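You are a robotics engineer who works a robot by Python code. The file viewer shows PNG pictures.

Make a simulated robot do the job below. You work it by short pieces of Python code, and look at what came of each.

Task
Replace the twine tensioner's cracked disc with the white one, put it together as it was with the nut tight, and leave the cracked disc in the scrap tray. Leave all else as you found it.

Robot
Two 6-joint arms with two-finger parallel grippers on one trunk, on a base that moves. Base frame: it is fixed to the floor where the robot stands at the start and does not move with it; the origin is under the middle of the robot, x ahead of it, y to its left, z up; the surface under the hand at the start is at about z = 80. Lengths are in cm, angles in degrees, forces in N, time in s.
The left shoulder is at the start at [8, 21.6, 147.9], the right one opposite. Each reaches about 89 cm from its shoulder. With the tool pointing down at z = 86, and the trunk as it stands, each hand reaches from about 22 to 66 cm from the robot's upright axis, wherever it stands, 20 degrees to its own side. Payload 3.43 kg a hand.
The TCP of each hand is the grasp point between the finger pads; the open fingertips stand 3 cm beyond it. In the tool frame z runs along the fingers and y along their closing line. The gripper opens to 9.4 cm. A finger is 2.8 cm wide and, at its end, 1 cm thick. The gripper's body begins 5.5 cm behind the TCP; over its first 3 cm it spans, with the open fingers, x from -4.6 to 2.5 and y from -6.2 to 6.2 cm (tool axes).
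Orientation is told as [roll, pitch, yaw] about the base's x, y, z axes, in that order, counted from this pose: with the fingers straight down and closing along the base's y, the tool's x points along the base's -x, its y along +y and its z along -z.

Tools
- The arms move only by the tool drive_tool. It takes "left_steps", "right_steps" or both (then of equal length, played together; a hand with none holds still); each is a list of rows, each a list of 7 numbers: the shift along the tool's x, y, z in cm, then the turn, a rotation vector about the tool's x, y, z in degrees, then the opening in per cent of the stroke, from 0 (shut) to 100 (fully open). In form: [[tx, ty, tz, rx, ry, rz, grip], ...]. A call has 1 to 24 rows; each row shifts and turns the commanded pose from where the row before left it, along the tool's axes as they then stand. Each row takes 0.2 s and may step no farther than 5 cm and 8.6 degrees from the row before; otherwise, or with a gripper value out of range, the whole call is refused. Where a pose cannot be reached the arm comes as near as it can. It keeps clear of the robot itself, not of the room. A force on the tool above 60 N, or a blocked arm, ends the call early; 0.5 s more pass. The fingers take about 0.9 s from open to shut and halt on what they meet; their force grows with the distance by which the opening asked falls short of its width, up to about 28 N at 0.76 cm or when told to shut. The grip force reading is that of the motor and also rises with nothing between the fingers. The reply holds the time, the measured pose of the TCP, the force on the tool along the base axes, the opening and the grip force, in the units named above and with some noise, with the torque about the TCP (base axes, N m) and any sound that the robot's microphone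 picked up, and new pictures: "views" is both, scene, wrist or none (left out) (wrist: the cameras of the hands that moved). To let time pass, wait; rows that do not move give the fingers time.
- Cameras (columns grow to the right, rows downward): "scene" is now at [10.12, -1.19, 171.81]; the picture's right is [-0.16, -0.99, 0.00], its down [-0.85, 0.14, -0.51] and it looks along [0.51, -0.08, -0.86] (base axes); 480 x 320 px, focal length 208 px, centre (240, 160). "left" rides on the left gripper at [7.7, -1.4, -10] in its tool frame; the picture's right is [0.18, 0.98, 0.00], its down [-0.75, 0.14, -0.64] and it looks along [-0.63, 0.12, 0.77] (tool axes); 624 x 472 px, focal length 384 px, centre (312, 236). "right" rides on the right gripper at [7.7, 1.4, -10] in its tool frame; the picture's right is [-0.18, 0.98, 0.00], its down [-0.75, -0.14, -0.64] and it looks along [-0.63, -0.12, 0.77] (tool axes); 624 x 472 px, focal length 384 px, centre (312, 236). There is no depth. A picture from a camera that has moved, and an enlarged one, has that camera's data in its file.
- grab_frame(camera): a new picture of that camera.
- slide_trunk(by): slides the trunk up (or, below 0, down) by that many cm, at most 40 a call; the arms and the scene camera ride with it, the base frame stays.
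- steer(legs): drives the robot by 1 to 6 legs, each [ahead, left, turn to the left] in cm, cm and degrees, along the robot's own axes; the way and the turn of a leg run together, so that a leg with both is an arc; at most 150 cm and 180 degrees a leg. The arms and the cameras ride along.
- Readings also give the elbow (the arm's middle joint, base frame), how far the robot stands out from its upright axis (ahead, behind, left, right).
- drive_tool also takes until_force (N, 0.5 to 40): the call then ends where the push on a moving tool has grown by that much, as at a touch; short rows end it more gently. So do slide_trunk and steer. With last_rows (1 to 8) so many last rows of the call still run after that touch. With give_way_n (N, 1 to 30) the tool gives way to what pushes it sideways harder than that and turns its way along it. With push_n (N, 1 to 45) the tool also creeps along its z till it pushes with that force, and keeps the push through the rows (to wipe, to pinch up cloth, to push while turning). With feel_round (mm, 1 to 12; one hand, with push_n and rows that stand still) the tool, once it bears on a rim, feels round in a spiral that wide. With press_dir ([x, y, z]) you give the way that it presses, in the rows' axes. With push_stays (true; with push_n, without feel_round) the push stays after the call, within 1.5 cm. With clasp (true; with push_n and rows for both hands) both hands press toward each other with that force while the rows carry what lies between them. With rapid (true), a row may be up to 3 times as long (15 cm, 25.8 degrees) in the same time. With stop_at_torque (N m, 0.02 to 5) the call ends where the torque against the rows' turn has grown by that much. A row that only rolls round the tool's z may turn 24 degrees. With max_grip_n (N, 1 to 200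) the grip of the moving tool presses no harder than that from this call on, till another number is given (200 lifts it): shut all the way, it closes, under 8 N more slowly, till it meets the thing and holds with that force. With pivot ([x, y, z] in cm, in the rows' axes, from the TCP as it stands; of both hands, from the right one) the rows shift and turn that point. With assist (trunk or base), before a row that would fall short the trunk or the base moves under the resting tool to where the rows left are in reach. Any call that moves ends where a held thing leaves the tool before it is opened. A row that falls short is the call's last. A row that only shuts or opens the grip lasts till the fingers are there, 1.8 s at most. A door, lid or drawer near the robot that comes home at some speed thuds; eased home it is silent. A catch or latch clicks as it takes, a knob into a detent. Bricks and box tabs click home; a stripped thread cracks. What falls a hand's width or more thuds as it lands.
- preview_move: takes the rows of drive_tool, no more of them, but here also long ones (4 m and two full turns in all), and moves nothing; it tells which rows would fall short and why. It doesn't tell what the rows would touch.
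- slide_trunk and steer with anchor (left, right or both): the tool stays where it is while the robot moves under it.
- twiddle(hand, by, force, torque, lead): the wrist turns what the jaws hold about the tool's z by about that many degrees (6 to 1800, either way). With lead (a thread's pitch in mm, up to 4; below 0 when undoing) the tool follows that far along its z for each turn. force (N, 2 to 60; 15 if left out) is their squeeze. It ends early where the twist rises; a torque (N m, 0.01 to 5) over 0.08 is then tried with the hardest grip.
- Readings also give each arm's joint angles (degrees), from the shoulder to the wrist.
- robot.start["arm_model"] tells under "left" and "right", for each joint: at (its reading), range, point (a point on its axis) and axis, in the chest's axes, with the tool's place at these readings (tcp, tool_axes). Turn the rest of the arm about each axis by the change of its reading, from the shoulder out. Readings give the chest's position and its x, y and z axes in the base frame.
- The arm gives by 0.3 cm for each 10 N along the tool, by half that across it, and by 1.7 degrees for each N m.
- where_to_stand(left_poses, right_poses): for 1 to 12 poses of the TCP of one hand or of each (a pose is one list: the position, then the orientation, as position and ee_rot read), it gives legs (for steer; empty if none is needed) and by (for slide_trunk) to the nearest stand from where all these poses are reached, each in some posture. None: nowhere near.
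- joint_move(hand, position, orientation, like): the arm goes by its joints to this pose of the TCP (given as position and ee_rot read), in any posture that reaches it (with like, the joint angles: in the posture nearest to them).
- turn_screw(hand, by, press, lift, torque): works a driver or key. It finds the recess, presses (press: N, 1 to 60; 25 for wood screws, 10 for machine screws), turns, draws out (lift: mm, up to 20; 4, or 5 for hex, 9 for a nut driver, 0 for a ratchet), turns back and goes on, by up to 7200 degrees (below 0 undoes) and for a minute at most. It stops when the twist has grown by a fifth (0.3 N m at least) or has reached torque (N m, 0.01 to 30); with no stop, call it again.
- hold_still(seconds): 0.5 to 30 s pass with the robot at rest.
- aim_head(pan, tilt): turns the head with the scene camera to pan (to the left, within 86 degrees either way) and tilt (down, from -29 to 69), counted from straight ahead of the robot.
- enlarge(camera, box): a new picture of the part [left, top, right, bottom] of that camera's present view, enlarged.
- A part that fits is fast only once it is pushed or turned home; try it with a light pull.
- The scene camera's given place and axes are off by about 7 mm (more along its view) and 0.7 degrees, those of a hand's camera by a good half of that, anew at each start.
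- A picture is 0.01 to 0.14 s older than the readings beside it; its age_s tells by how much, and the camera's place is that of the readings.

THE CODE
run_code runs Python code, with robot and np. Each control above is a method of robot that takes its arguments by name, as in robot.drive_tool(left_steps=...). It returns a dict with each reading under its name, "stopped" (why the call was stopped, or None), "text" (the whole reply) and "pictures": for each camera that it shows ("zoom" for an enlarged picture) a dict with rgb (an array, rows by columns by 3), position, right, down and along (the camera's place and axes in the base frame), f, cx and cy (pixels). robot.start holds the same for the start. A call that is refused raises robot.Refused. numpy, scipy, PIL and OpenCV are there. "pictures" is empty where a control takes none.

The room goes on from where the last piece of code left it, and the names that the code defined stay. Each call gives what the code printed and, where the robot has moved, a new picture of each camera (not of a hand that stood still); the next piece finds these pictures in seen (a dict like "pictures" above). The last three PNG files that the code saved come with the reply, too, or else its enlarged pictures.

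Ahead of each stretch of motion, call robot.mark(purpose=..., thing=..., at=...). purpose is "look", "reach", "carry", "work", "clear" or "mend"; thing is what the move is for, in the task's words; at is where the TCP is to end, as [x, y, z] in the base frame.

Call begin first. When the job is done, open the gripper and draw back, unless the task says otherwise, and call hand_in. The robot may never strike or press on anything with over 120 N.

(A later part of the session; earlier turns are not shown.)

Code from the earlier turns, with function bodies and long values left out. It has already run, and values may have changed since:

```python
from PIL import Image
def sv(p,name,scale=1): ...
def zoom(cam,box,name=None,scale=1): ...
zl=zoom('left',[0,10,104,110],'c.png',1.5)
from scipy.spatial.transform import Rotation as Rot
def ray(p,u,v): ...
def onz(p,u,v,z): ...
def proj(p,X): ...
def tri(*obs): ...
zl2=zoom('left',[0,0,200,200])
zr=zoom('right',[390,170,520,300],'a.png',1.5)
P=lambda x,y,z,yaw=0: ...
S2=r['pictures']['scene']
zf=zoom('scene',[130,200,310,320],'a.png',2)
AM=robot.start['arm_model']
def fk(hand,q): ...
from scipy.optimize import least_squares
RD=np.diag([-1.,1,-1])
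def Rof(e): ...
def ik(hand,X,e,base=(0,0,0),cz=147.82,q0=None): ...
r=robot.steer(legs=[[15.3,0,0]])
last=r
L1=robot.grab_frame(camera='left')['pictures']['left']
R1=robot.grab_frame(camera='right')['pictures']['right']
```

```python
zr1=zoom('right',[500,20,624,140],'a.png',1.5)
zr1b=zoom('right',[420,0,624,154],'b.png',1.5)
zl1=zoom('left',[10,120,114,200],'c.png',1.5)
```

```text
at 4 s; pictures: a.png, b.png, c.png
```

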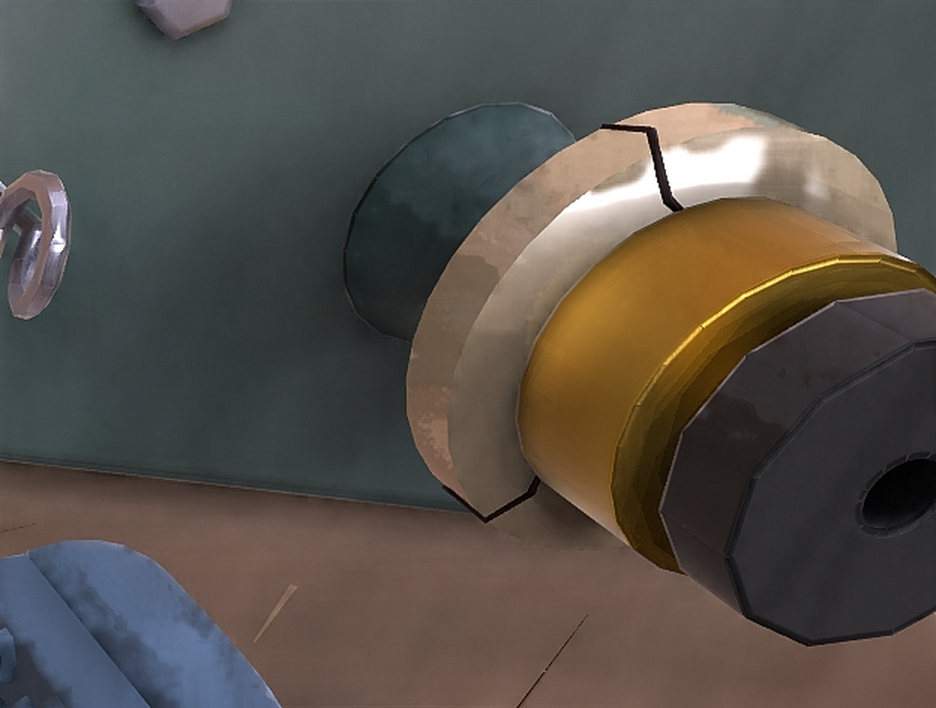

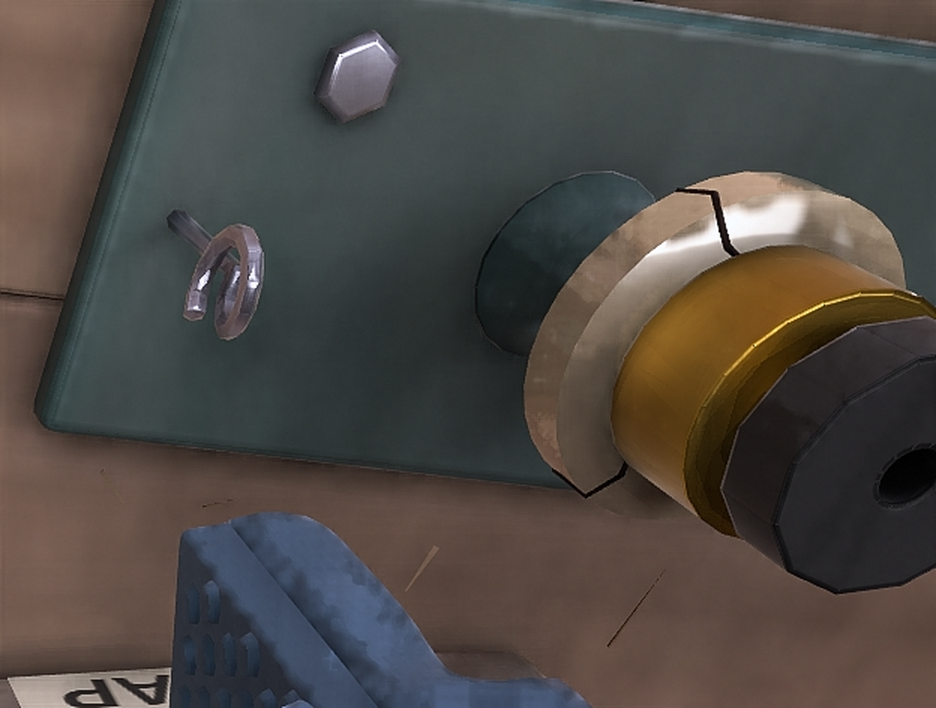

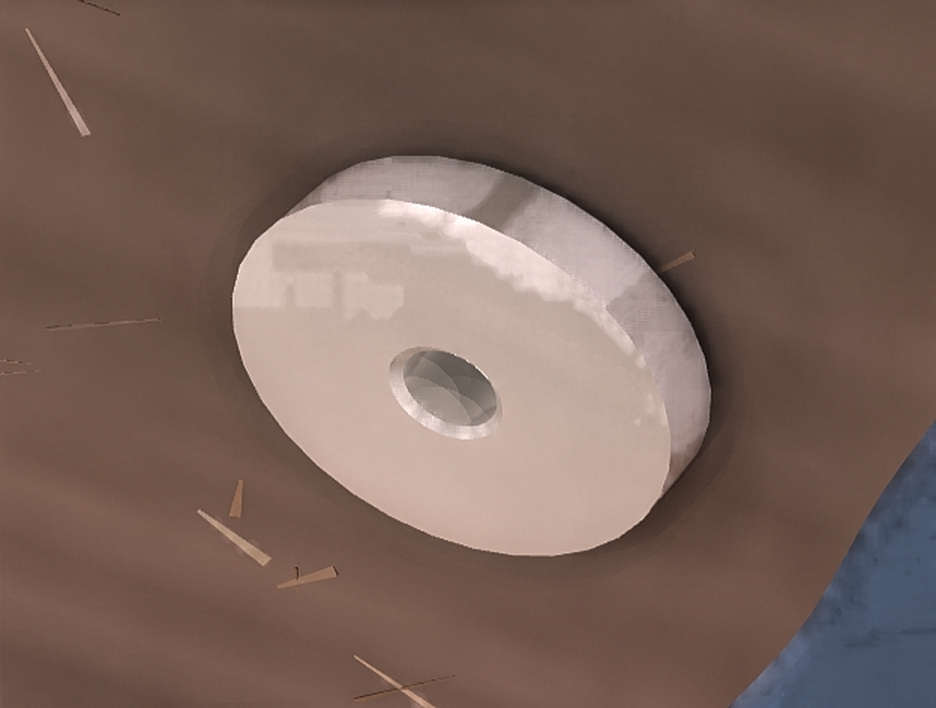

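```python
s=1.5
print('hookR',tri((zr,434/s,258/s),(zr1b,175/s,217/s)))
print('corner fr',tri((zr,322/s,397/s),(zr1b,48/s,429/s)))
print('crackB top',tri((zr1,652/s,130/s),(zl,8/s,108/s)))
print('crackB bot',tri((zr1,603/s,126/s),(zl,71/s,89/s)))
print('crackB in',tri((zr1,678/s,210/s),(zl,42/s,186/s)))
circ={
 'ped':[(zr1,[(345,262),(352,215),(375,180),(405,147),(445,118),(485,103),(522,102),(555,114),(355,311),(385,335)]),(zl,[(275,112),(310,98),(350,98),(395,112),(440,139),(480,178),(507,222),(521,268),(517,313),(493,352),(460,366)])],
 'dbot':[(zr1,[(407,385),(412,342),(428,297),(458,250),(500,203),(550,160),(603,127),(665,107),(720,103),(420,455)]),(zl,[(71,89),(115,88),(175,104),(240,133),(300,177),(355,232),(400,295),(428,358),(438,420),(434,465)])],
 'dtop':[(zr1,[(448,415),(455,370),(475,322),(510,268),(555,214),(610,172),(680,141),(760,126),(820,136),(865,163),(890,210),(486,520)]),(zl,[(8,108),(60,108),(120,127),(180,157),(240,197),(295,245),(340,303),(372,365),(387,425)])],
 'cbot':[(zr1,[(518,415),(523,378),(540,333),(570,291),(610,250),(660,217),(710,200),(760,197),(795,206),(528,463)]),(zl,[(0,197),(45,187),(95,195),(150,218),(205,254),(250,298),(285,347),(306,398),(310,445),(302,485)])],
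 'ctop':[(zr1,[(613,505),(618,455),(634,410),(664,365),(703,326),(748,294),(797,269),(842,258),(885,257),(920,266),(630,545)]),(zl,[(5,268),(55,297),(103,335),(143,378),(173,425),(192,472),(198,520),(191,558)])],
 'nbot':[(zr1,[(660,512),(680,434),(748,355),(838,303),(924,290)]),(zl,[(51,362),(121,447),(141,535),(107,604)])],
 'ntop':[(zr1,[(727,556),(748,480),(820,394),(912,342),(745,615),(810,644),(893,634)]),(zl,[(37,495),(62,583),(42,645)])],
}
names=list(circ)
def res(x):
    out=[]
    for i,n in enumerate(names):
        z,rr=x[4+2*i],x[5+2*i]
        for j,(p,pts) in enumerate(circ[n]):
            c=x[0:2] if j==0 else x[2:4]
            for u,v in pts: out.append(np.linalg.norm(onz(p,u/s,v/s,z)[:2]-c)-rr)
    out+=list(0.3*(x[0:2]-x[2:4]))
    return out
x0=[54,-17.4,54,-17.4,81,1.3,84,2.2,85,2.2,85,1.6,87,1.6,87,1.5,88.5,1.5]
so=least_squares(res,x0);print(so.x[:4],np.std(so.fun))
for i,n in enumerate(names):print(n,so.x[4+2*i:6+2*i])
print('nut hole',[onz(zr1,902/s,493/s,z) for z in (so.x[-2],)])
wt=[(233,305),(247,253),(285,217),(340,200),(400,202),(470,220),(540,255),(610,310),(655,380),(670,440),(660,500),(615,540),(540,556),(450,540),(350,487),(275,412),(240,350)]
wb=[(330,177),(385,158),(440,157),(510,177),(590,220),(660,275),(700,340),(711,400),(700,450)]
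def fitc(p,pts,z,s=1.5):
    X=np.array([onz(p,u/s,v/s,z)[:2] for u,v in pts])
    so=least_squares(lambda x:np.linalg.norm(X-x[:2],axis=1)-x[2],list(X.mean(0))+[2]);return so.x,np.std(so.fun).round(3)
for z in (80,80.5,81,81.2,81.5): print(z,fitc(zl1,wt,z),fitc(zl1,wb,z))
print('hole',fitc(zl1,[(404,368),(420,350),(460,357),(490,385),(496,410),(475,427),(435,415)],81.1))
```

```text
hookR (array([ 52.02, -23.36,  81.2 ]), [0.02, 0.02])
corner fr (array([ 54.98, -25.27,  81.19]), [0.01, 0.01])
crackB top (array([ 51.76, -17.97,  85.92]), [0.2, 0.2])
crackB bot (array([ 51.86, -17.97,  85.02]), [0.12, 0.12])
crackB in (array([ 52.4 , -17.71,  86.2 ]), [0.1, 0.1])
[ 53.8  -17.4   54.03 -17.36] 0.01901585265072165
ped [81.49  1.36]
dbot [85.12  2.17]
dtop [86.06  2.17]
cbot [86.28  1.57]
ctop [88.26  1.58]
nbot [88.88  1.45]
ntop [90.07  1.47]
nut hole [array([ 53.78, -17.38,  90.07])]
80 (array([ 81.28, -20.25,   2.24]), np.float64(0.017)) (array([ 80.63, -19.66,   2.2 ]), np.float64(0.024))
80.5 (array([ 80.93, -19.94,   2.2 ]), np.float64(0.017)) (array([ 80.3 , -19.36,   2.16]), np.float64(0.024))
81 (array([ 80.59, -19.63,   2.17]), np.float64(0.017)) (array([ 79.96, -19.06,   2.13]), np.float64(0.023))
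81.2 (array([ 80.45, -19.5 ,   2.16]), np.float64(0.017)) (array([ 79.83, -18.94,   2.12]), np.float64(0.023))
81.5 (array([ 80.24, -19.32,   2.14]), np.float64(0.016)) (array([ 79.63, -18.76,   2.1 ]), np.float64(0.023))
hole (array([ 80.59, -19.64,   0.46]), np.float64(0.013))
at 4 s; pictures: none, as the robot has not moved
```

```python
fl_a=zoom('left',[120,110,250,290]);fl_b=zoom('left',[390,150,520,330])
fr_a=zoom('right',[130,150,260,330]);fr_b=zoom('right',[430,100,560,280])
Image.fromarray(np.hstack([fl_a['rgb'],fl_b['rgb']])).save('a.png')
Image.fromarray(np.hstack([fr_a['rgb'],fr_b['rgb']])).save('b.png')
```

```text
at 4 s; pictures: a.png, b.png
```

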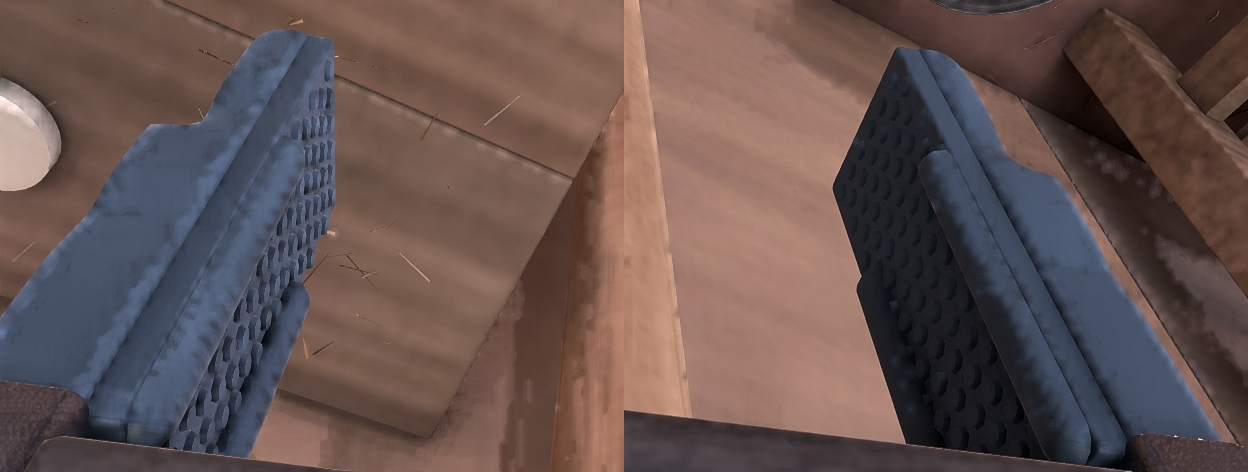

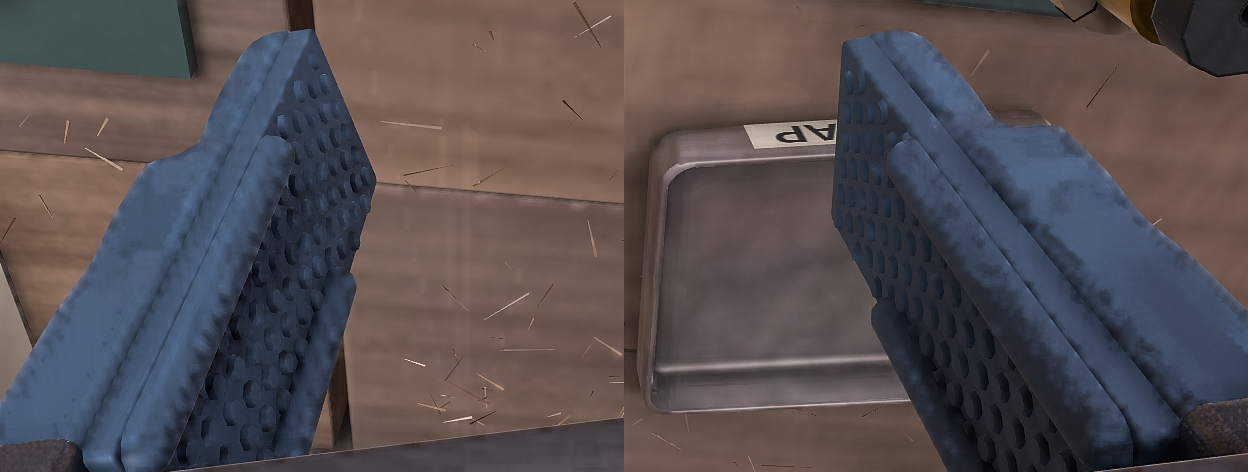

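```python
def pose(r,h): return np.array(r[h+'_position'],float),Rof(r[h+'_ee_rot'])
def totool(p,P,R):
    q=dict(p);q['position']=R.T@(p['position']-P)
    for k in('right','down','along'):q[k]=R.T@p[k]
    return q
def ony(p,u,v,y):
    o,d=ray(p,u,v);return o+d*(y-o[1])/d[1]
PL,RL=pose(last,'left');PR,RR=pose(last,'right')
print(totool(fl_a,PL,RL)['position'],totool(fr_a,PR,RR)['position'])
for nm,p,P_,R_,pts,y in [('la',fl_a,PL,RL,[(333,39),(335,200)],-4.69),('lb',fl_b,PL,RL,[(897-624,47),(833-624,188)],4.69),('ra',fr_a,PR,RR,[(313,29),(377,181)],-4.7),('rb',fr_b,PR,RR,[(843-624,42),(832-624,221)],4.7)]:
    t=totool(p,P_,R_);print(nm,[ony(t,u,v,y) for u,v in pts])
```

```text
[ 7.82 -1.61 -9.94] [ 7.63  1.45 -9.87]
la [array([ 1.4 , -4.69,  3.09]), array([-1.23, -4.69,  3.11])]
lb [array([1.36, 4.69, 3.16]), array([-1.31,  4.69,  3.14])]
ra [array([ 0.87, -4.7 ,  4.26]), array([-2.16, -4.7 ,  4.22])]
rb [array([2.68, 4.7 , 0.43]), array([0.42, 4.7 , 0.43])]
at 4 s; pictures: none, as the robot has not moved
```

```python
g=robot.grab_frame(camera='left');print(g.keys());print(g['text'])
np.set_printoptions(precision=4,suppress=True)
for i in range(3):
    p=robot.grab_frame(camera='left')['pictures']['left'];print(p['position'],p['right'],p['along'],p['age_s'])
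print(L1['position'],R1['position'],R1['right'],R1['along'])
np.set_printoptions(precision=2,suppress=True)
```

```text
dict_keys(['stopped', 'text', 'taken', 'pictures'])
taken
[ 58.15   0.58 113.54] [-0.1845  0.9828  0.0009] [ 0.6333  0.1196 -0.7647] 0.026
[ 58.15   0.58 113.54] [-0.1845  0.9828  0.0009] [ 0.6333  0.1196 -0.7647] 0.026
[ 58.15   0.58 113.54] [-0.1845  0.9828  0.0009] [ 0.6333  0.1196 -0.7647] 0.026
[ 58.15   0.58 113.54] [ 43.02 -32.26 110.57] [0.1834 0.9831 0.001 ] [ 0.632  -0.1172 -0.7661]
at 4 s; pictures: none, as the robot has not moved
```

```python
from scipy.spatial.transform import Slerp
from scipy.interpolate import CubicSpline, PchipInterpolator
CMD={h:dict(p=np.array(last[h+'_position'],float),R=Rof(last[h+'_ee_rot']),g=100.) for h in('left','right')}
CMD['left']['p']=np.array([65.95,2.1,103.58]);CMD['right']['p']=np.array([50.69,-33.71,100.63])
def plan(h,wps,n,ease=True):
    """wps: list of (pos, euler or None, grip or None); smooth path through them in n rows"""
    c=CMD[h];Ps=[c['p']];Rs=[c['R']];Gs=[c['g']]
    for p,e,g in wps:
        Ps.append(np.array(p,float) if p is not None else Ps[-1]);Rs.append(Rof(e) if e is not None else Rs[-1]);Gs.append(Gs[-1] if g is None else g)
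    Ps=np.array(Ps);rot=Rot.from_matrix(Rs)
    d=[max(np.linalg.norm(Ps[i+1]-Ps[i]),np.degrees((rot[i].inv()*rot[i+1]).magnitude())*.4,.05) for i in range(len(Ps)-1)]
    k=np.r_[0,np.cumsum(d)]/sum(d)
    t=np.arange(1,n+1)/n
    if ease: t=0.35*t+0.65*(t*t*(3-2*t))
    t=np.clip(t,0,1)
    pp=PchipInterpolator(k,Ps)(t);rr=Slerp(k,rot)(np.clip(t,0,k[-1])).as_matrix();gg=np.interp(t,k,Gs)
    rows=[];p0,R0_=c['p'],c['R']
    for p,R,g in zip(pp,rr,gg):
        rows.append([float(x) for x in np.r_[R0_.T@(p-p0),Rot.from_matrix(R0_.T@R).as_rotvec(degrees=True),g]]);p0,R0_=p,R
    return rows,dict(p=pp[-1],R=rr[-1],g=float(gg[-1]))
def show(r,hs=('left','right')):
    print('t',r['t'],'stopped:',r['stopped'])
    for h in hs: print(' ',h,r[h+'_position'],r[h+'_ee_rot'],'F',r[h+'_ft_force'],'T',r[h+'_wrist_torque'],'open',r[h+'_opening'],'gf',r[h+'_grasp_force'],'q',r[h+'_joint angles'])
    known=('t:','left_','right_','trunk travel','robot x','stands out','chest','head pan')
    ex=[l for l in r['text'].split('\n') if not l.startswith(known)]
    print('  chest',r['chest position'],ex)
def sync(h,r=None):
    r=r or last;CMD[h]['p']=np.array(r[h+'_position'],float);CMD[h]['R']=Rof(r[h+'_ee_rot'])
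def go(n,left=None,right=None,ease=True,tail=0,check=True,**kw):
    global last
    a={};new={}
    for h,w in(('left',left),('right',right)):
        if w is not None:
            rows,new[h]=plan(h,w,n,ease);rows+=[[0,0,0,0,0,0,rows[-1][6]]]*tail;a[h+'_steps']=rows
    if check:
        pv=robot.preview_move(**a)
        if check=='only': print(pv['text']);return
        if 'short' in pv['text'] and 'assist' not in kw and not pv['text'].lower().startswith(('no row','all')): print('PREVIEW:',pv['text'])
    r=robot.drive_tool(**a,**kw);last=r
    for h in new:
        CMD[h]=new[h]
        if r['stopped']: sync(h,r)
    show(r,list(new));return r
robot.mark(purpose='reach',thing="twine tensioner's nut",at=[53.9,-17.4,96.5])
go(11,left=[((53.9,-17.4,96.5),(0,0,0),55)],right=[((48,-38.5,100.6),(0,0,15),60)],check='only')
```

```text
every row is in reach
at 4 s; pictures: scene
```

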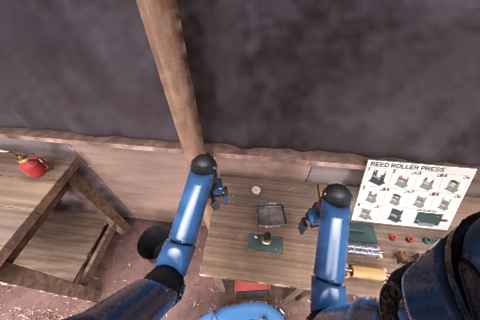

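```python
def go(n,left=None,right=None,ease=True,tail=0,check=True,**kw):
    global last
    a={};new={}
    for h,w in(('left',left),('right',right)):
        if w is not None:
            rows,new[h]=plan(h,w,n,ease);rows+=[[0,0,0,0,0,0,rows[-1][6]]]*tail;a[h+'_steps']=rows
    if check:
        pv=robot.preview_move(**a)
        if check=='only' or not pv['text'].startswith('every row is in reach'): print('PREVIEW (not moved):',pv['text']);return
    r=robot.drive_tool(**a,**kw);last=r
    for h in new:
        CMD[h]=new[h]
        if r['stopped']: sync(h,r)
    show(r,list(new));return r
r=go(11,left=[((53.9,-17.4,96.5),(0,0,0),55)],right=[((48,-38.5,100.6),(0,0,15),60)])
L2=robot.grab_frame(camera='left')['pictures']['left'];R2=robot.grab_frame(camera='right')['pictures']['right'];r_2=r
zl3=zoom('left',[212,20,412,171],'a.png',1.5)
```

```text
t 7.8 stopped: None
  left [54.06, -17.24, 96.48] [0.0, 0.0, 0.0] F [0.5, -0.2, 0.2] T [0.02, -0.02, -0.02] open 5.19 gf 0.0 q [-51.8, 22.9, 0.0, 75.6, 0.1, -98.6, 51.9]
  right [48.34, -38.62, 100.8] [0.0, -0.1, 15.2] F [-0.1, 0.4, -0.2] T [0.01, 0.01, -0.02] open 5.59 gf 0.1 q [34.6, -6.5, 0.0, 121.0, 0.1, -114.5, -49.7]
  chest [15.53, 0.0, 147.88] ["left joints allow a turn about the tool's z of: [220.0, -120.0]", "right joints allow a turn about the tool's z of: [220.0, -120.0]"]
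at 8 s; pictures: scene, right, left, a.png
```

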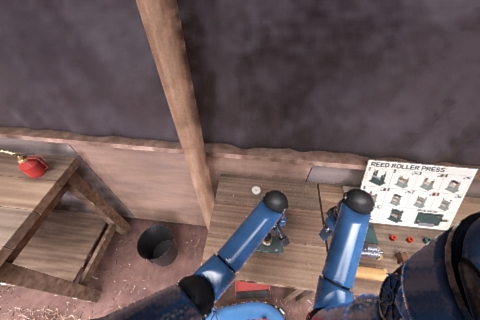

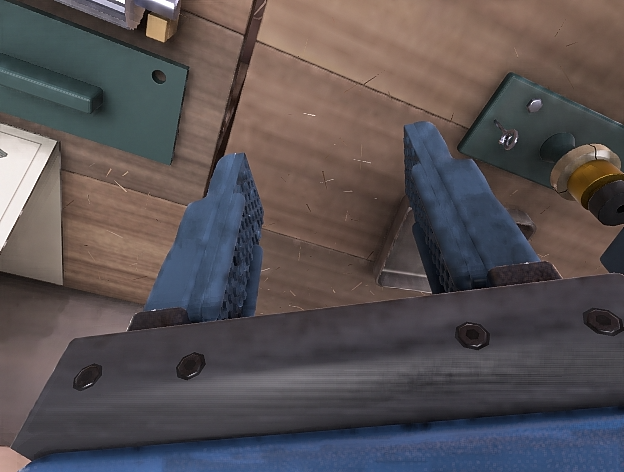

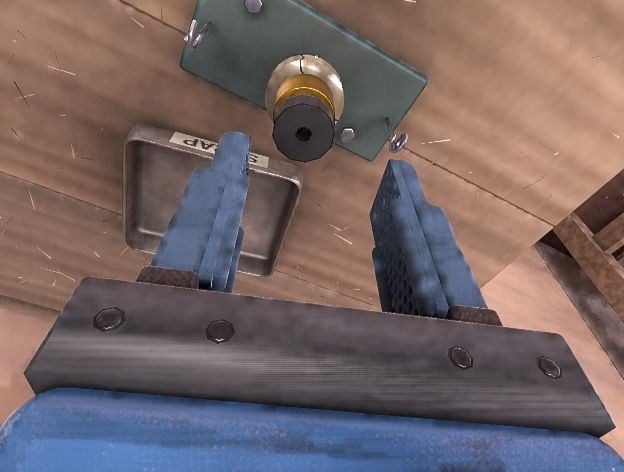

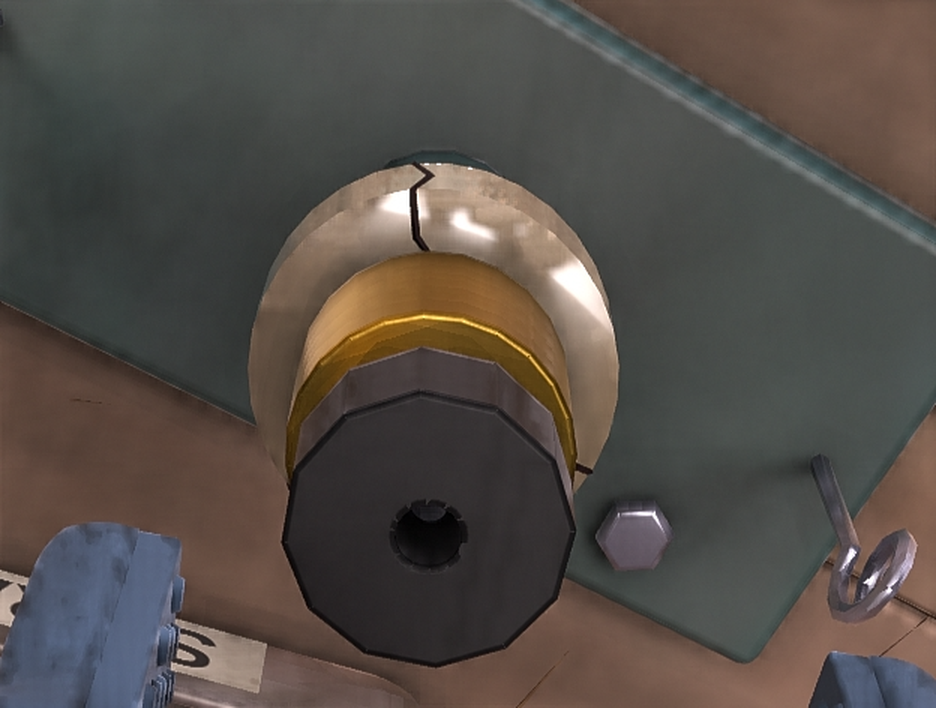

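```python
zl4=zoom('left',[160,0,300,106],'a.png',1.5)
zr2=zoom('right',[470,85,624,235],'b.png',1.5)
fl2=zoom('left',[200,115,430,230],'c.png',1.5)
```

```text
at 8 s; pictures: a.png, b.png, c.png
```

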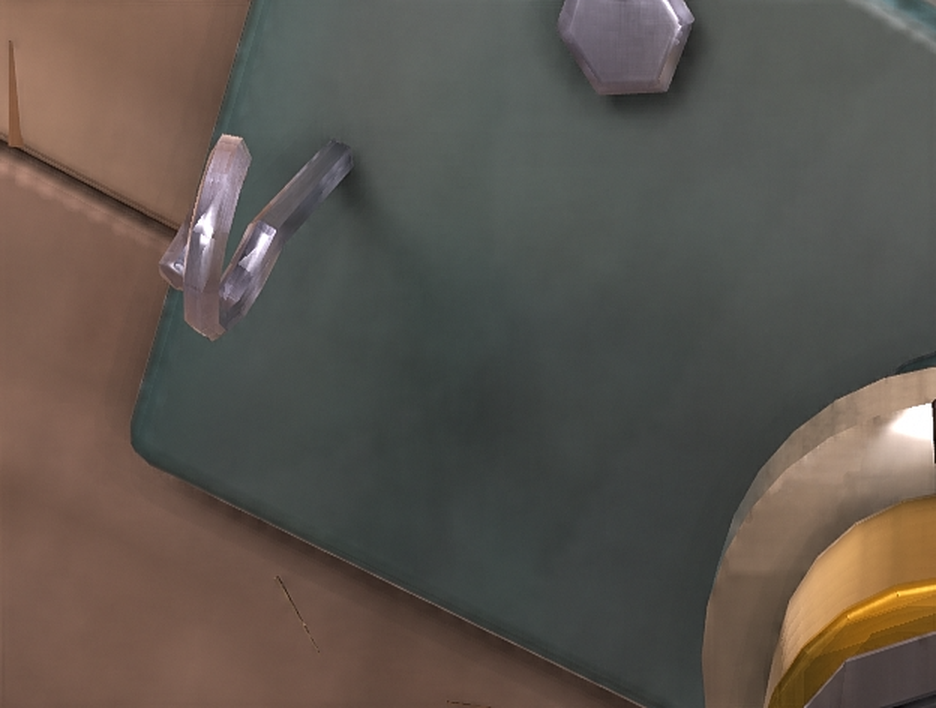

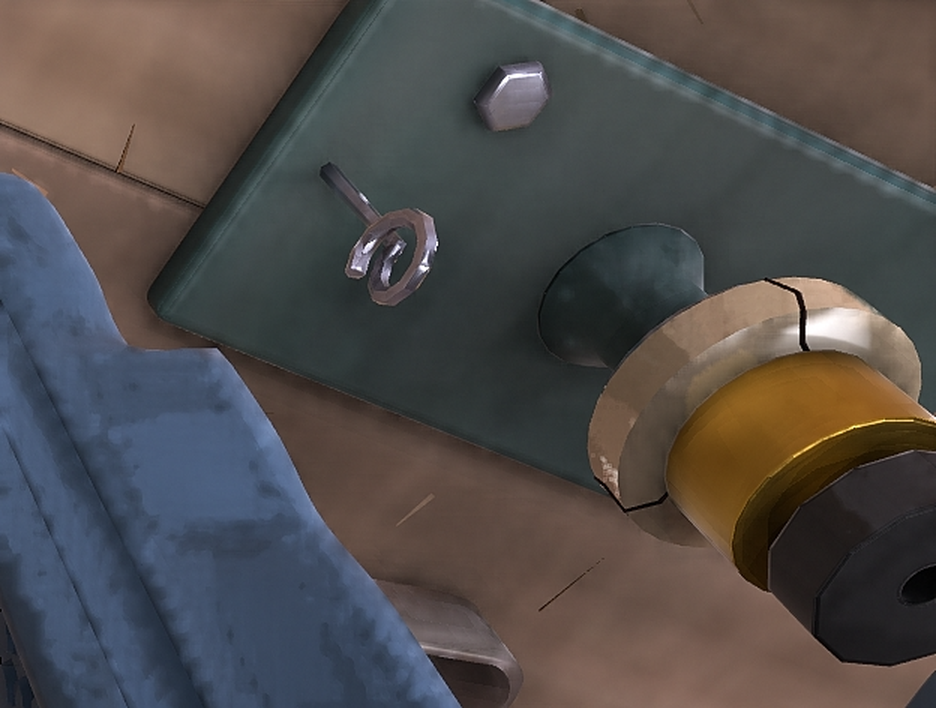

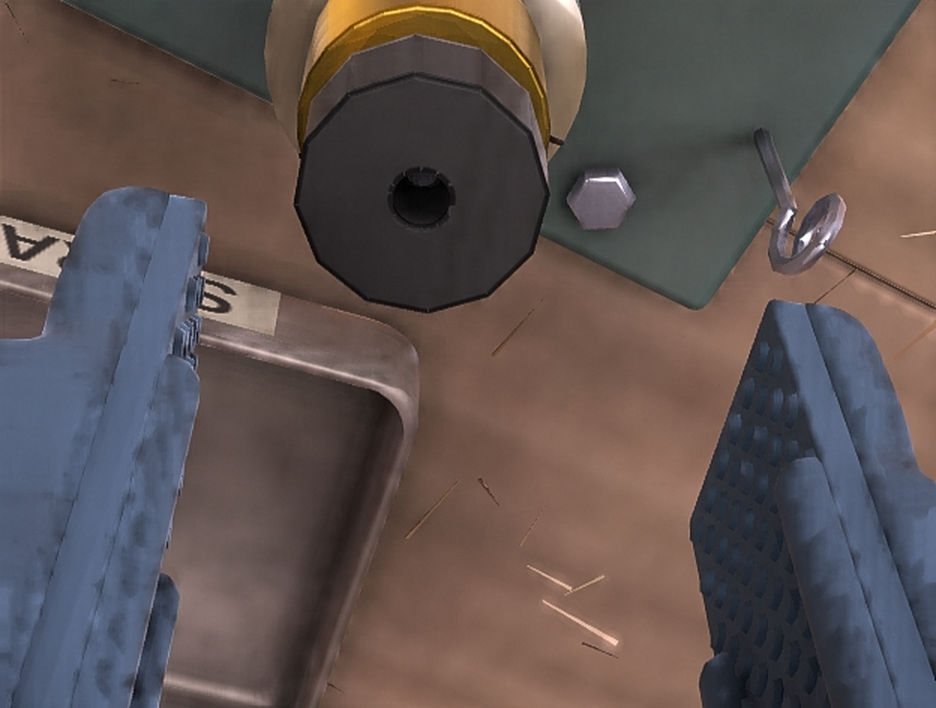

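```python
def nomcam(h):
    sg=1 if h=='left' else -1
    al=np.array([-0.6314,sg*0.1178,0.7665]);al/=np.linalg.norm(al)
    ri=np.array([sg*0.185,0.9827,sg*0.0014]);ri-=al*(ri@al);ri/=np.linalg.norm(ri)
    return dict(position=np.array([7.7,-sg*1.435,-10.]),right=ri,down=np.cross(al,ri),along=al)
def intool(p,h):
    q=dict(p);q.update(nomcam(h));return q
def adj(p,x,n=None):
    M=np.stack([p['right'],p['down'],p['along']],1);q=dict(p)
    q['position']=p['position']+M@x[:3];M=M@Rot.from_rotvec(np.radians(x[3:6])).as_matrix()
    if n is not None: q['position']=q['position']+n[:3];M=Rot.from_rotvec(np.radians(n[3:6])).as_matrix()@M
    q['right'],q['down'],q['along']=M.T;return q
# (name, hand, group, picture, u, v)
OB=[]
def ob(n,h,g,p,u,v,s=1.5):OB.append((n,h,g,p,u/s,v/s))
ob('hookR','right','R0',zr,434,259);ob('hookR','right','R1',zr1b,176,218);ob('hookR','right','R2',zr2,328,170);ob('hookR','left','L2',zl4,338,156)
ob('hookL','left','L0',zl2,326,193,1);ob('hookL','left','L2',zl3,820,462)
ob('boltR','right','R1',zr1b,362,83);ob('boltR','right','R2',zr2,517,101);ob('boltR','left','L2',zl4,624,33)
ob('boltL','left','L0',zl,768,612);ob('boltL','left','L2',zl3,633,541)
ob('cBin','right','R1',zr1,678,210);ob('cBin','left','L0',zl,42,186);ob('cBin','left','L2',zl3,426,250);ob('cBin','right','R2',zr2,806,350)
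ob('cBtop','right','R1',zr1,652,130);ob('cBtop','left','L0',zl,8,108);ob('cBtop','left','L2',zl3,414,188);ob('cBtop','right','R2',zr2,802,307)
ob('cAtop','left','L0',zl,405,475);ob('cAtop','left','L2',zl3,591,471)
ob('cCtop','right','R1',zr1,486,520);ob('cCtop','right','R2',zr2,625,510)
ob('hole','right','R1',zr1,902,493);ob('hole','left','L2',zl3,429,536);ob('hole','right','R2',zr2,926,584)
OB=[o for o in OB if o[0]!='cBtop']
FO=[('left',fl_a,333,39,1,-4.69),('left',fl_a,335,200,-1,-4.69),('left',fl_b,273,47,1,4.69),('left',fl_b,209,188,-1,4.69),
    ('right',fr_a,313,29,1,-4.7),('right',fr_a,377,181,-1,-4.7),('right',fr_b,219,42,1,4.7),('right',fr_b,208,221,-1,4.7),
    ('left',fl2,207/1.5,201/1.5,1,-2.59),('left',fl2,770/1.5,300/1.5,1,2.59),('left',fl2,691/1.5,535/1.5,-1,2.59)]
CO=[] # circles about the post axis: name, hand, group, picture, pts(1.5x)
for n in circ:
    CO.append((n,'right','R1',zr1,circ[n][0][1]));CO.append((n,'left','L0',zl,circ[n][1][1]))
CO+=[('ntop','left','L2',zl3,[(424,392),(497,407),(554,459),(577,530),(561,600),(507,651),(436,667),(364,655),(306,611),(283,541),(298,469),(350,413)]),
     ('nbot','left','L2',zl3,[(423,348),(496,362),(349,373)]),
     ('ctop','left','L2',zl3,[(425,316),(465,321),(500,335),(533,360),(557,392),(572,428),(385,323),(347,341),(315,368),(295,405)]),
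     ('cbot','left','L2',zl3,[(425,251),(465,256),(502,272),(535,300),(385,260),(350,278),(323,305)]),
     ('dbot','left','L2',zl3,[(430,164),(480,170),(530,191),(575,229),(380,171),(330,196),(290,235)]),
     ('dtop','left','L2',zl3,[(414,188),(250,370),(619,370),(591,471),(612,420),(258,430)]),
     ('ped','right','R2',zr2,[(540,318),(546,288),(568,260),(600,238),(635,225),(668,223),(690,237),(548,348)]),
     ('dbot','right','R2',zr2,[(589,440),(597,405),(620,368),(660,325),(710,297),(765,279),(810,277)]),
     ('dtop','right','R2',zr2,[(619,475),(628,430),(655,388),(700,347),(755,318),(802,307),(860,310),(900,330),(920,380),(625,510),(680,544)]),
     ('cbot','right','R2',zr2,[(666,470),(675,435),(700,402),(740,370),(780,355),(820,350),(855,357)]),
     ('ctop','right','R2',zr2,[(734,540),(745,505),(770,470),(810,443),(850,426),(890,420),(925,422),(745,575)]),
     ('nbot','right','R2',zr2,[(769,548),(800,505),(857,466),(918,451),(771,590)]),
     ('ntop','right','R2',zr2,[(815,635),(817,600),(848,554),(908,515),(842,662),(890,666)])]
def BA():
    global CAL,ST
    pn=sorted({o[0] for o in OB});gn=sorted({o[2] for o in OB}|{c[2] for c in CO});cn=sorted({c[0] for c in CO})
    X0=[tri(*[(o[3],o[4],o[5]) for o in OB if o[0]==n])[0] for n in pn]
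    c0={n:so_[n] for n in cn}
    x0=np.r_[np.zeros(12),1.35,3.05,53.9,-17.4,np.ravel(X0),np.zeros(6*len(gn)),np.ravel([c0[n] for n in cn])]
    def un(x):
        i=16;Pt={n:x[i+3*k:i+3*k+3] for k,n in enumerate(pn)};i+=3*len(pn)
        G={n:x[i+6*k:i+6*k+6] for k,n in enumerate(gn)};i+=6*len(gn)
        C={n:x[i+2*k:i+2*k+2] for k,n in enumerate(cn)}
        return {'left':x[:6],'right':x[6:12]},Pt,G,C
    def f(x):
        cal,Pt,G,C=un(x);o_=[x[:3]/.3,x[3:6]/.3,x[6:9]/.3,x[9:12]/.3,[(x[13]-3.0)/.07]]
        for g in G.values():o_+=[g[:3]/.05,g[3:]/.06]
        for n,h,g,p,u,v in OB:
            q=adj(p,cal[h],G[g]);o_.append((proj(q,Pt[n])-[u,v])/p['f']*np.linalg.norm(Pt[n]-q['position'])/.03)
        for h,p,u,v,sx,y in FO:
            q=adj(intool(p,h),cal[h]);o_.append((proj(q,[sx*x[12],y,x[13]])-[u,v])/p['f']*15/.04)
        for n,h,g,p,pts in CO:
            q=adj(p,cal[h],G[g]);o_.append([(np.linalg.norm(onz(q,u/1.5,v/1.5,C[n][0])[:2]-x[14:16])-C[n][1])/.05 for u,v in pts])
        o_.append((Pt['hole']-np.r_[x[14:16],C['ntop'][0]])/.03)
        return np.concatenate(o_)
    so=least_squares(f,x0,loss='soft_l1');CAL,Pt,G,C=un(so.x)
    print('rms',np.sqrt(np.mean(so.fun**2)),'cal',CAL,'pad',so.x[12:14],'axis',so.x[14:16]);print(Pt);print(C);print(G)
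    ST=dict(axis=so.x[14:16],C=C,Pt=Pt)
so_=dict(ped=(81.3,1.36),dbot=(85,2.17),dtop=(86,2.17),cbot=(86.2,1.57),ctop=(88.2,1.57),nbot=(88.8,1.46),ntop=(90,1.46))
BA()
```

```text
rms 0.4294533415999317 cal {'left': array([-0.19, -0.1 , -0.1 , -0.13,  0.28,  0.08]), 'right': array([-0.6 ,  0.07,  0.66,  0.18,  0.03, -0.11])} pad [1.35 2.99] axis [ 54.26 -17.83]
{'boltL': array([ 57.72, -14.2 ,  80.86]), 'boltR': array([ 50.91, -21.47,  80.89]), 'cAtop': array([ 55.04, -15.72,  85.03]), 'cBin': array([ 52.71, -18.19,  85.48]), 'cCtop': array([ 55.83, -19.39,  85.34]), 'hole': array([ 54.25, -17.84,  89.38]), 'hookL': array([ 56.1 , -11.71,  80.56]), 'hookR': array([ 52.42, -23.94,  80.54])}
{'cbot': array([85.48,  1.58]), 'ctop': array([87.47,  1.56]), 'dbot': array([84.3,  2.2]), 'dtop': array([85.24,  2.19]), 'nbot': array([88.18,  1.48]), 'ntop': array([89.39,  1.49]), 'ped': array([80.6 ,  1.39])}
{'L0': array([-0.01,  0.01, -0.02,  0.02,  0.01, -0.  ]), 'L2': array([ 0.  , -0.02,  0.01, -0.01, -0.01, -0.  ]), 'R0': array([ 0.01,  0.  ,  0.01,  0.  , -0.01, -0.  ]), 'R1': array([ 0.05,  0.02,  0.04,  0.02, -0.03, -0.01]), 'R2': array([-0.03, -0.01, -0.04, -0.01,  0.04,  0.01])}
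at 8 s; pictures: none, as the robot has not moved
```

```python
q=adj(zl3,CAL['left'])
V=np.array([onz(q,u/1.5,v/1.5,89.39)[:2]-ST['axis'] for u,v in [(424,392),(497,407),(554,459),(577,530),(561,600),(507,651),(436,667),(364,655),(306,611),(283,541),(298,469),(350,413)]])
ang=np.degrees(np.arctan2(V[:,1],V[:,0]));va=np.degrees(np.angle(np.mean(np.exp(1j*np.radians(ang*12)))))/12;print('vertex angle',va)
yaw=(va+15+15)%30-15;print('yaw',yaw)
def campose(p,h):
    n=nomcam(h);Mt=np.stack([n['right'],n['down'],n['along']],1);Mb=np.stack([p['right'],p['down'],p['along']],1)
    R=Rot.from_matrix(Mb@Mt.T).as_matrix();return p['position']-R@n['position'],R
def eul(R):return Rot.from_matrix(R@RD).as_euler('xyz',degrees=True)
def meas(h,r=None):
    r=r or last;P,R=campose(robot.grab_frame(camera=h)['pictures'][h],h)
    P2,R2_=pose(r,h);return (P+P2)/2,Rot.from_matrix([R,R2_]).mean().as_matrix()
print(campose(L2,'left')[0],eul(campose(L2,'left')[1]),campose(R2,'right')[0],eul(campose(R2,'right')[1]))
CMD['left']['p'],CMD['left']['R']=meas('left');CMD['right']['p'],CMD['right']['R']=meas('right')
AX=ST['axis'].copy()
robot.mark(purpose='reach',thing="twine tensioner's nut",at=[AX[0],AX[1],91.0])
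r=go(7,left=[((AX[0],AX[1],93.5),(0,0,yaw),45),((AX[0],AX[1],91.0),None,45)],until_force=8)
print(meas('left')[0])
zl5=zoom('left',[212,100,412,251],'a.png',1.5);zr3=zoom('right',[500,110,624,250],'b.png',1.5)
```

```text
vertex angle 12.904073137480749
yaw -2.0959268625192493
[ 54.14 -17.32  96.27] [-0.03  0.03  0.07] [ 48.33 -38.51 100.69] [ 0.02 -0.17 15.31]
t 10.4 stopped: None
  left [54.26, -17.87, 91.2] [0.2, 0.3, -1.9] F [0.4, -0.5, -0.6] T [0.0, -0.01, 0.02] open 4.17 gf 0.1 q [-52.0, 24.6, 0.0, 63.3, 0.1, -88.2, 50.1]
  chest [15.54, -0.01, 147.88] ["left joints allow a turn about the tool's z of: [220.0, -120.0]"]
[ 54.21 -17.93  91.09]
at 10 s; pictures: scene, left, a.png, b.png
```

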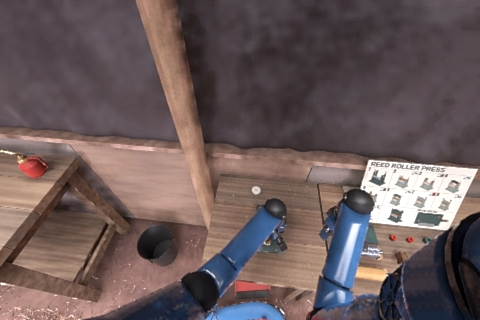

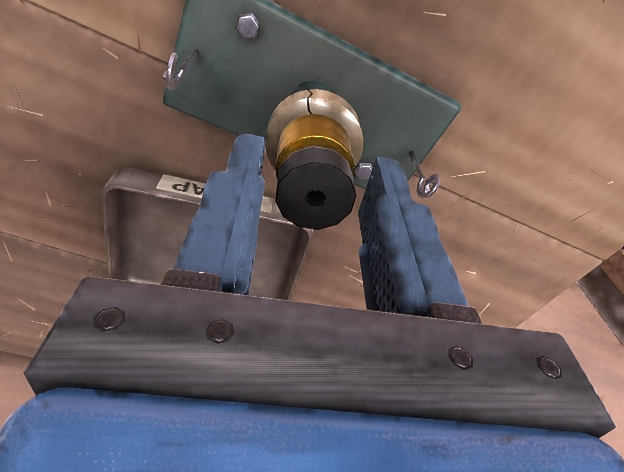

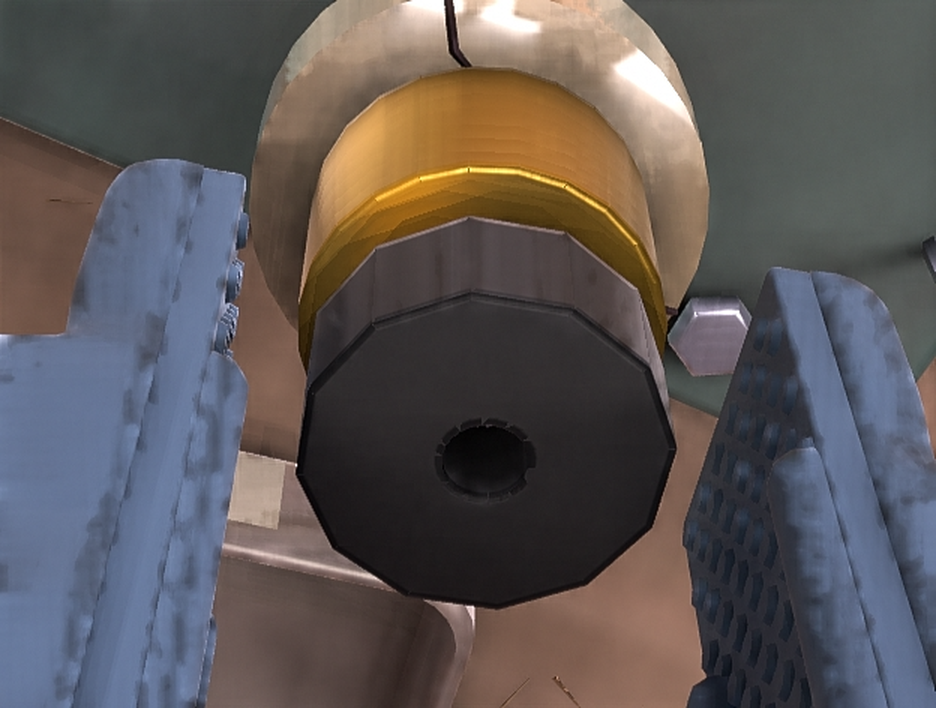

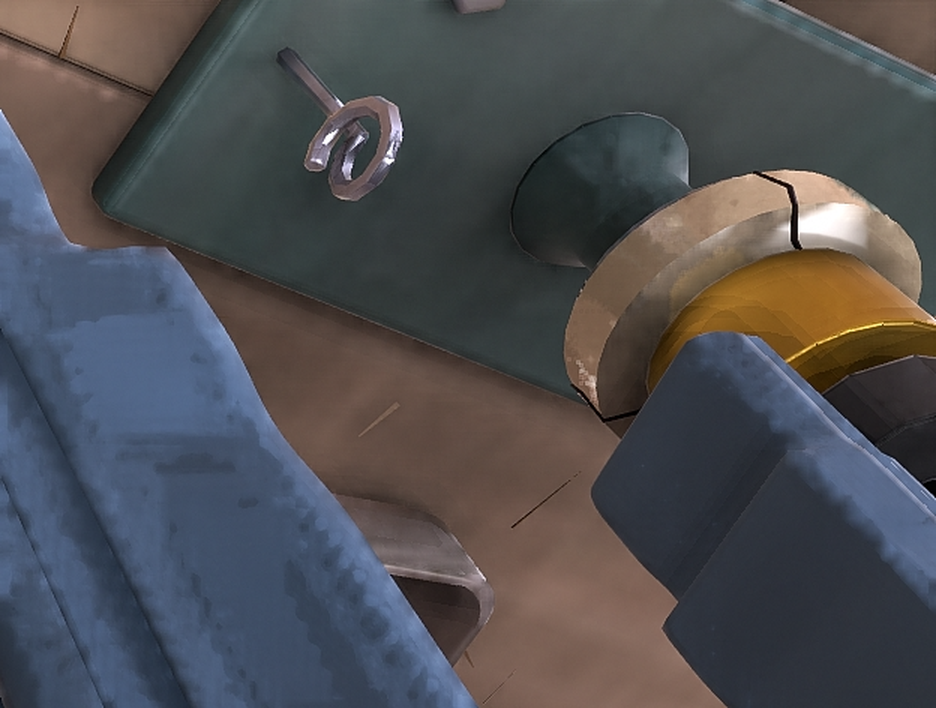

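```python
def tcam(p,h): return adj(intool(p,h),CAL[h])
def fit3(p,pts,rad,z0,s=1.5):
    """horizontal circle of known radius -> centre xyz"""
    def f(x):return [np.linalg.norm(onz(p,u/s,v/s,x[2])[:2]-x[:2])-rad for u,v in pts]
    X=np.mean([onz(p,u/s,v/s,z0) for u,v in pts],0)
    so=least_squares(f,X);return so.x,np.std(so.fun).round(3)
nv=[(472,292),(571,307),(648,364),(677,448),(657,531),(590,590),(497,609),(401,593),(329,550),(297,471),(310,390),(374,322)]
print('tool',fit3(tcam(zl5,'left'),nv,1.49,1.7),'base',fit3(adj(zl5,CAL['left']),nv,1.49,89.4))
print('hole tool',onz(tcam(zl5,'left'),487/1.5,459/1.5,1.7))
```

```text
tool (array([0.06, 0.02, 1.49]), np.float64(0.02)) base (array([ 54.1 , -17.96,  89.47]), np.float64(0.021))
hole tool [-0.05  0.04  1.7 ]
at 10 s; pictures: none, as the robot has not moved
```

```python
robot.mark(purpose='work',thing="twine tensioner's nut",at=[AX[0],AX[1],91.2])
r=robot.twiddle(hand='left',by=-360,force=20,torque=1.0,lead=-1.0);last=r
show(r,['left'])
zl6=zoom('left',[212,100,412,251],'a.png',1.5);zr4=zoom('right',[500,110,624,250],'b.png',1.5)
```

```text
t 43.2 stopped: None
  left [54.08, -17.87, 91.23] [-0.1, 0.5, -1.8] F [0.4, -0.3, -0.7] T [0.01, 0.03, -0.02] open 4.42 gf 0.1 q [-52.0, 24.2, 0.0, 64.2, 0.4, -88.5, 50.4]
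  chest [15.54, -0.01, 147.88] ['fingers rolled: -360.0', 'strokes: 4']
at 43 s; pictures: scene, a.png, b.png
```

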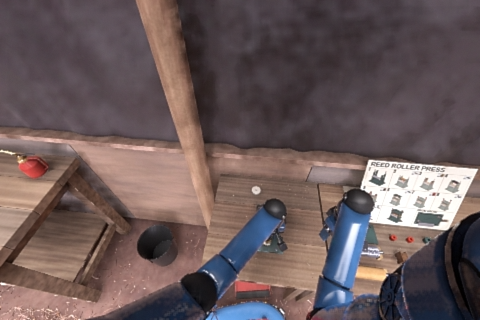

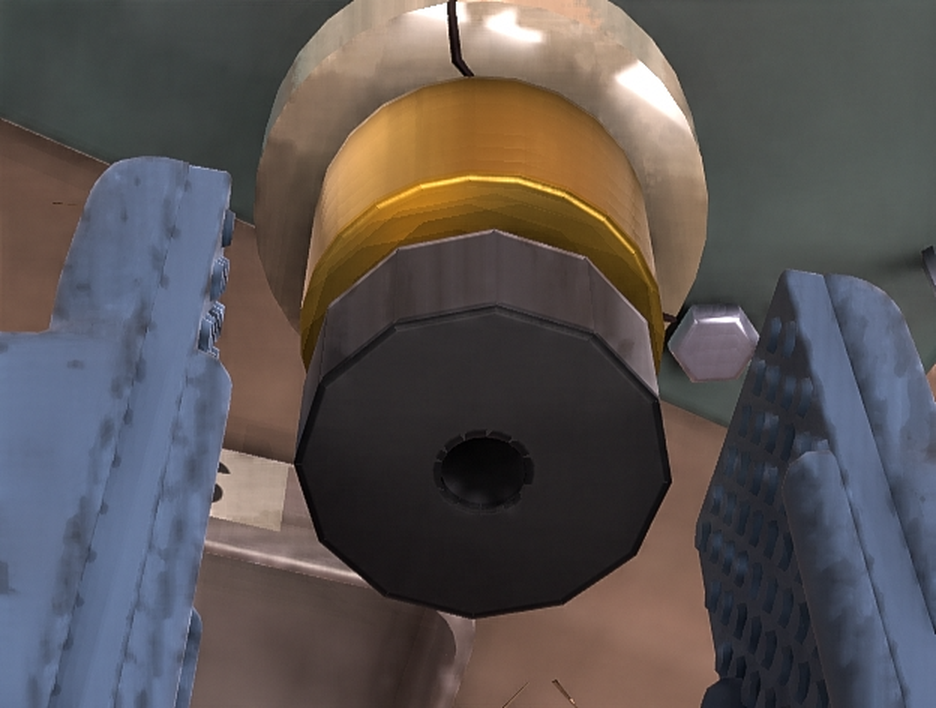

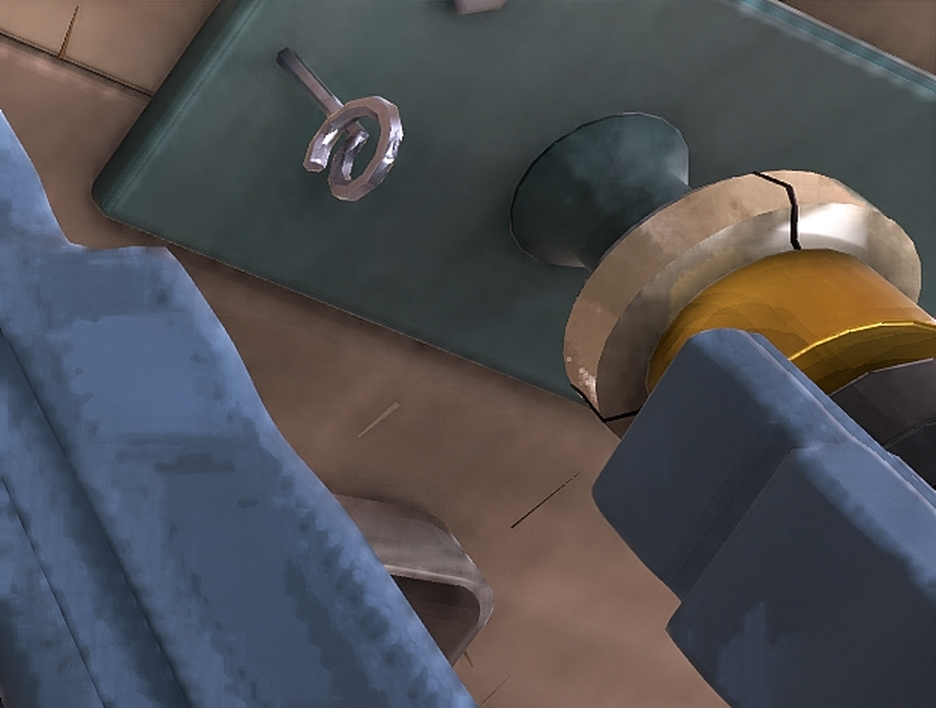

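```python
a=zr3['rgb'][200:400,480:624];b=zr4['rgb'][200:400,480:624]
im=np.hstack([a,b]).astype(float);im=(255*(im/255)**0.6).astype('uint8')
Image.fromarray(im).resize((288*4,800),Image.LANCZOS).save('a.png')
nv2=[(495,305),(590,330),(657,397),(671,482),(637,556),(564,604),(472,617),(385,596),(321,541),(295,464),(324,381),(397,321)]
print('tool',fit3(tcam(zl6,'left'),nv2,1.49,1.7),'base',fit3(adj(zl6,CAL['left']),nv2,1.49,89.4))
q=adj(zr4,CAL['right'])
for z in (88.18,88.28,88.38):
    print(z,[( (proj(q,[AX[0]+1.48*np.cos(t),AX[1]+1.48*np.sin(t),z])-[480,200])*4).round(0) for t in np.radians([193,223])])
```

```text
tool (array([-0.13,  0.04,  1.64]), np.float64(0.009)) base (array([ 54.22, -17.87,  89.58]), np.float64(0.008))
88.18 [array([509., 131.]), array([336., 184.])]
88.28 [array([521., 142.]), array([348., 195.])]
88.38 [array([534., 153.]), array([360., 206.])]
at 43 s; pictures: a.png
```

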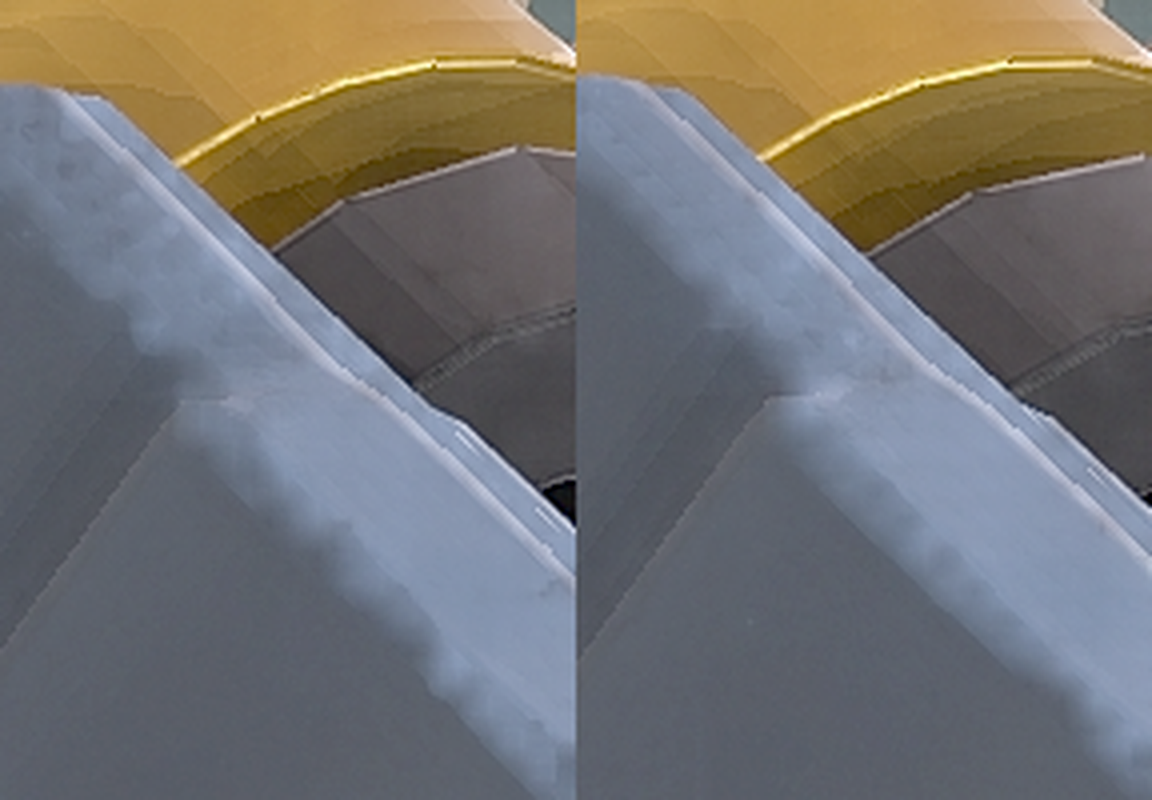

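```python
from scipy.optimize import brentq
def oncyl(q,u,v,c,rad):
    o,d=ray(q,u,v);a=d[:2]@d[:2];b=2*d[:2]@(o[:2]-c);cc=(o[:2]-c)@(o[:2]-c)-rad**2
    t=(-b-np.sqrt(b*b-4*a*cc))/(2*a);X=o+t*d;return round(X[2],3),round(np.degrees(np.arctan2(X[1]-c[1],X[0]-c[0]))%360,1)
for u,v in [(343,201),(521,149),(398,193),(570,155)]: print(oncyl(q,480+u/4,200+v/4,AX,1.48))
```

```text
(np.float64(88.302), np.float64(224.4))
(np.float64(88.335), np.float64(194.3))
(np.float64(88.406), np.float64(217.0))
(np.float64(88.421), np.float64(187.4))
at 43 s; pictures: none, as the robot has not moved
```

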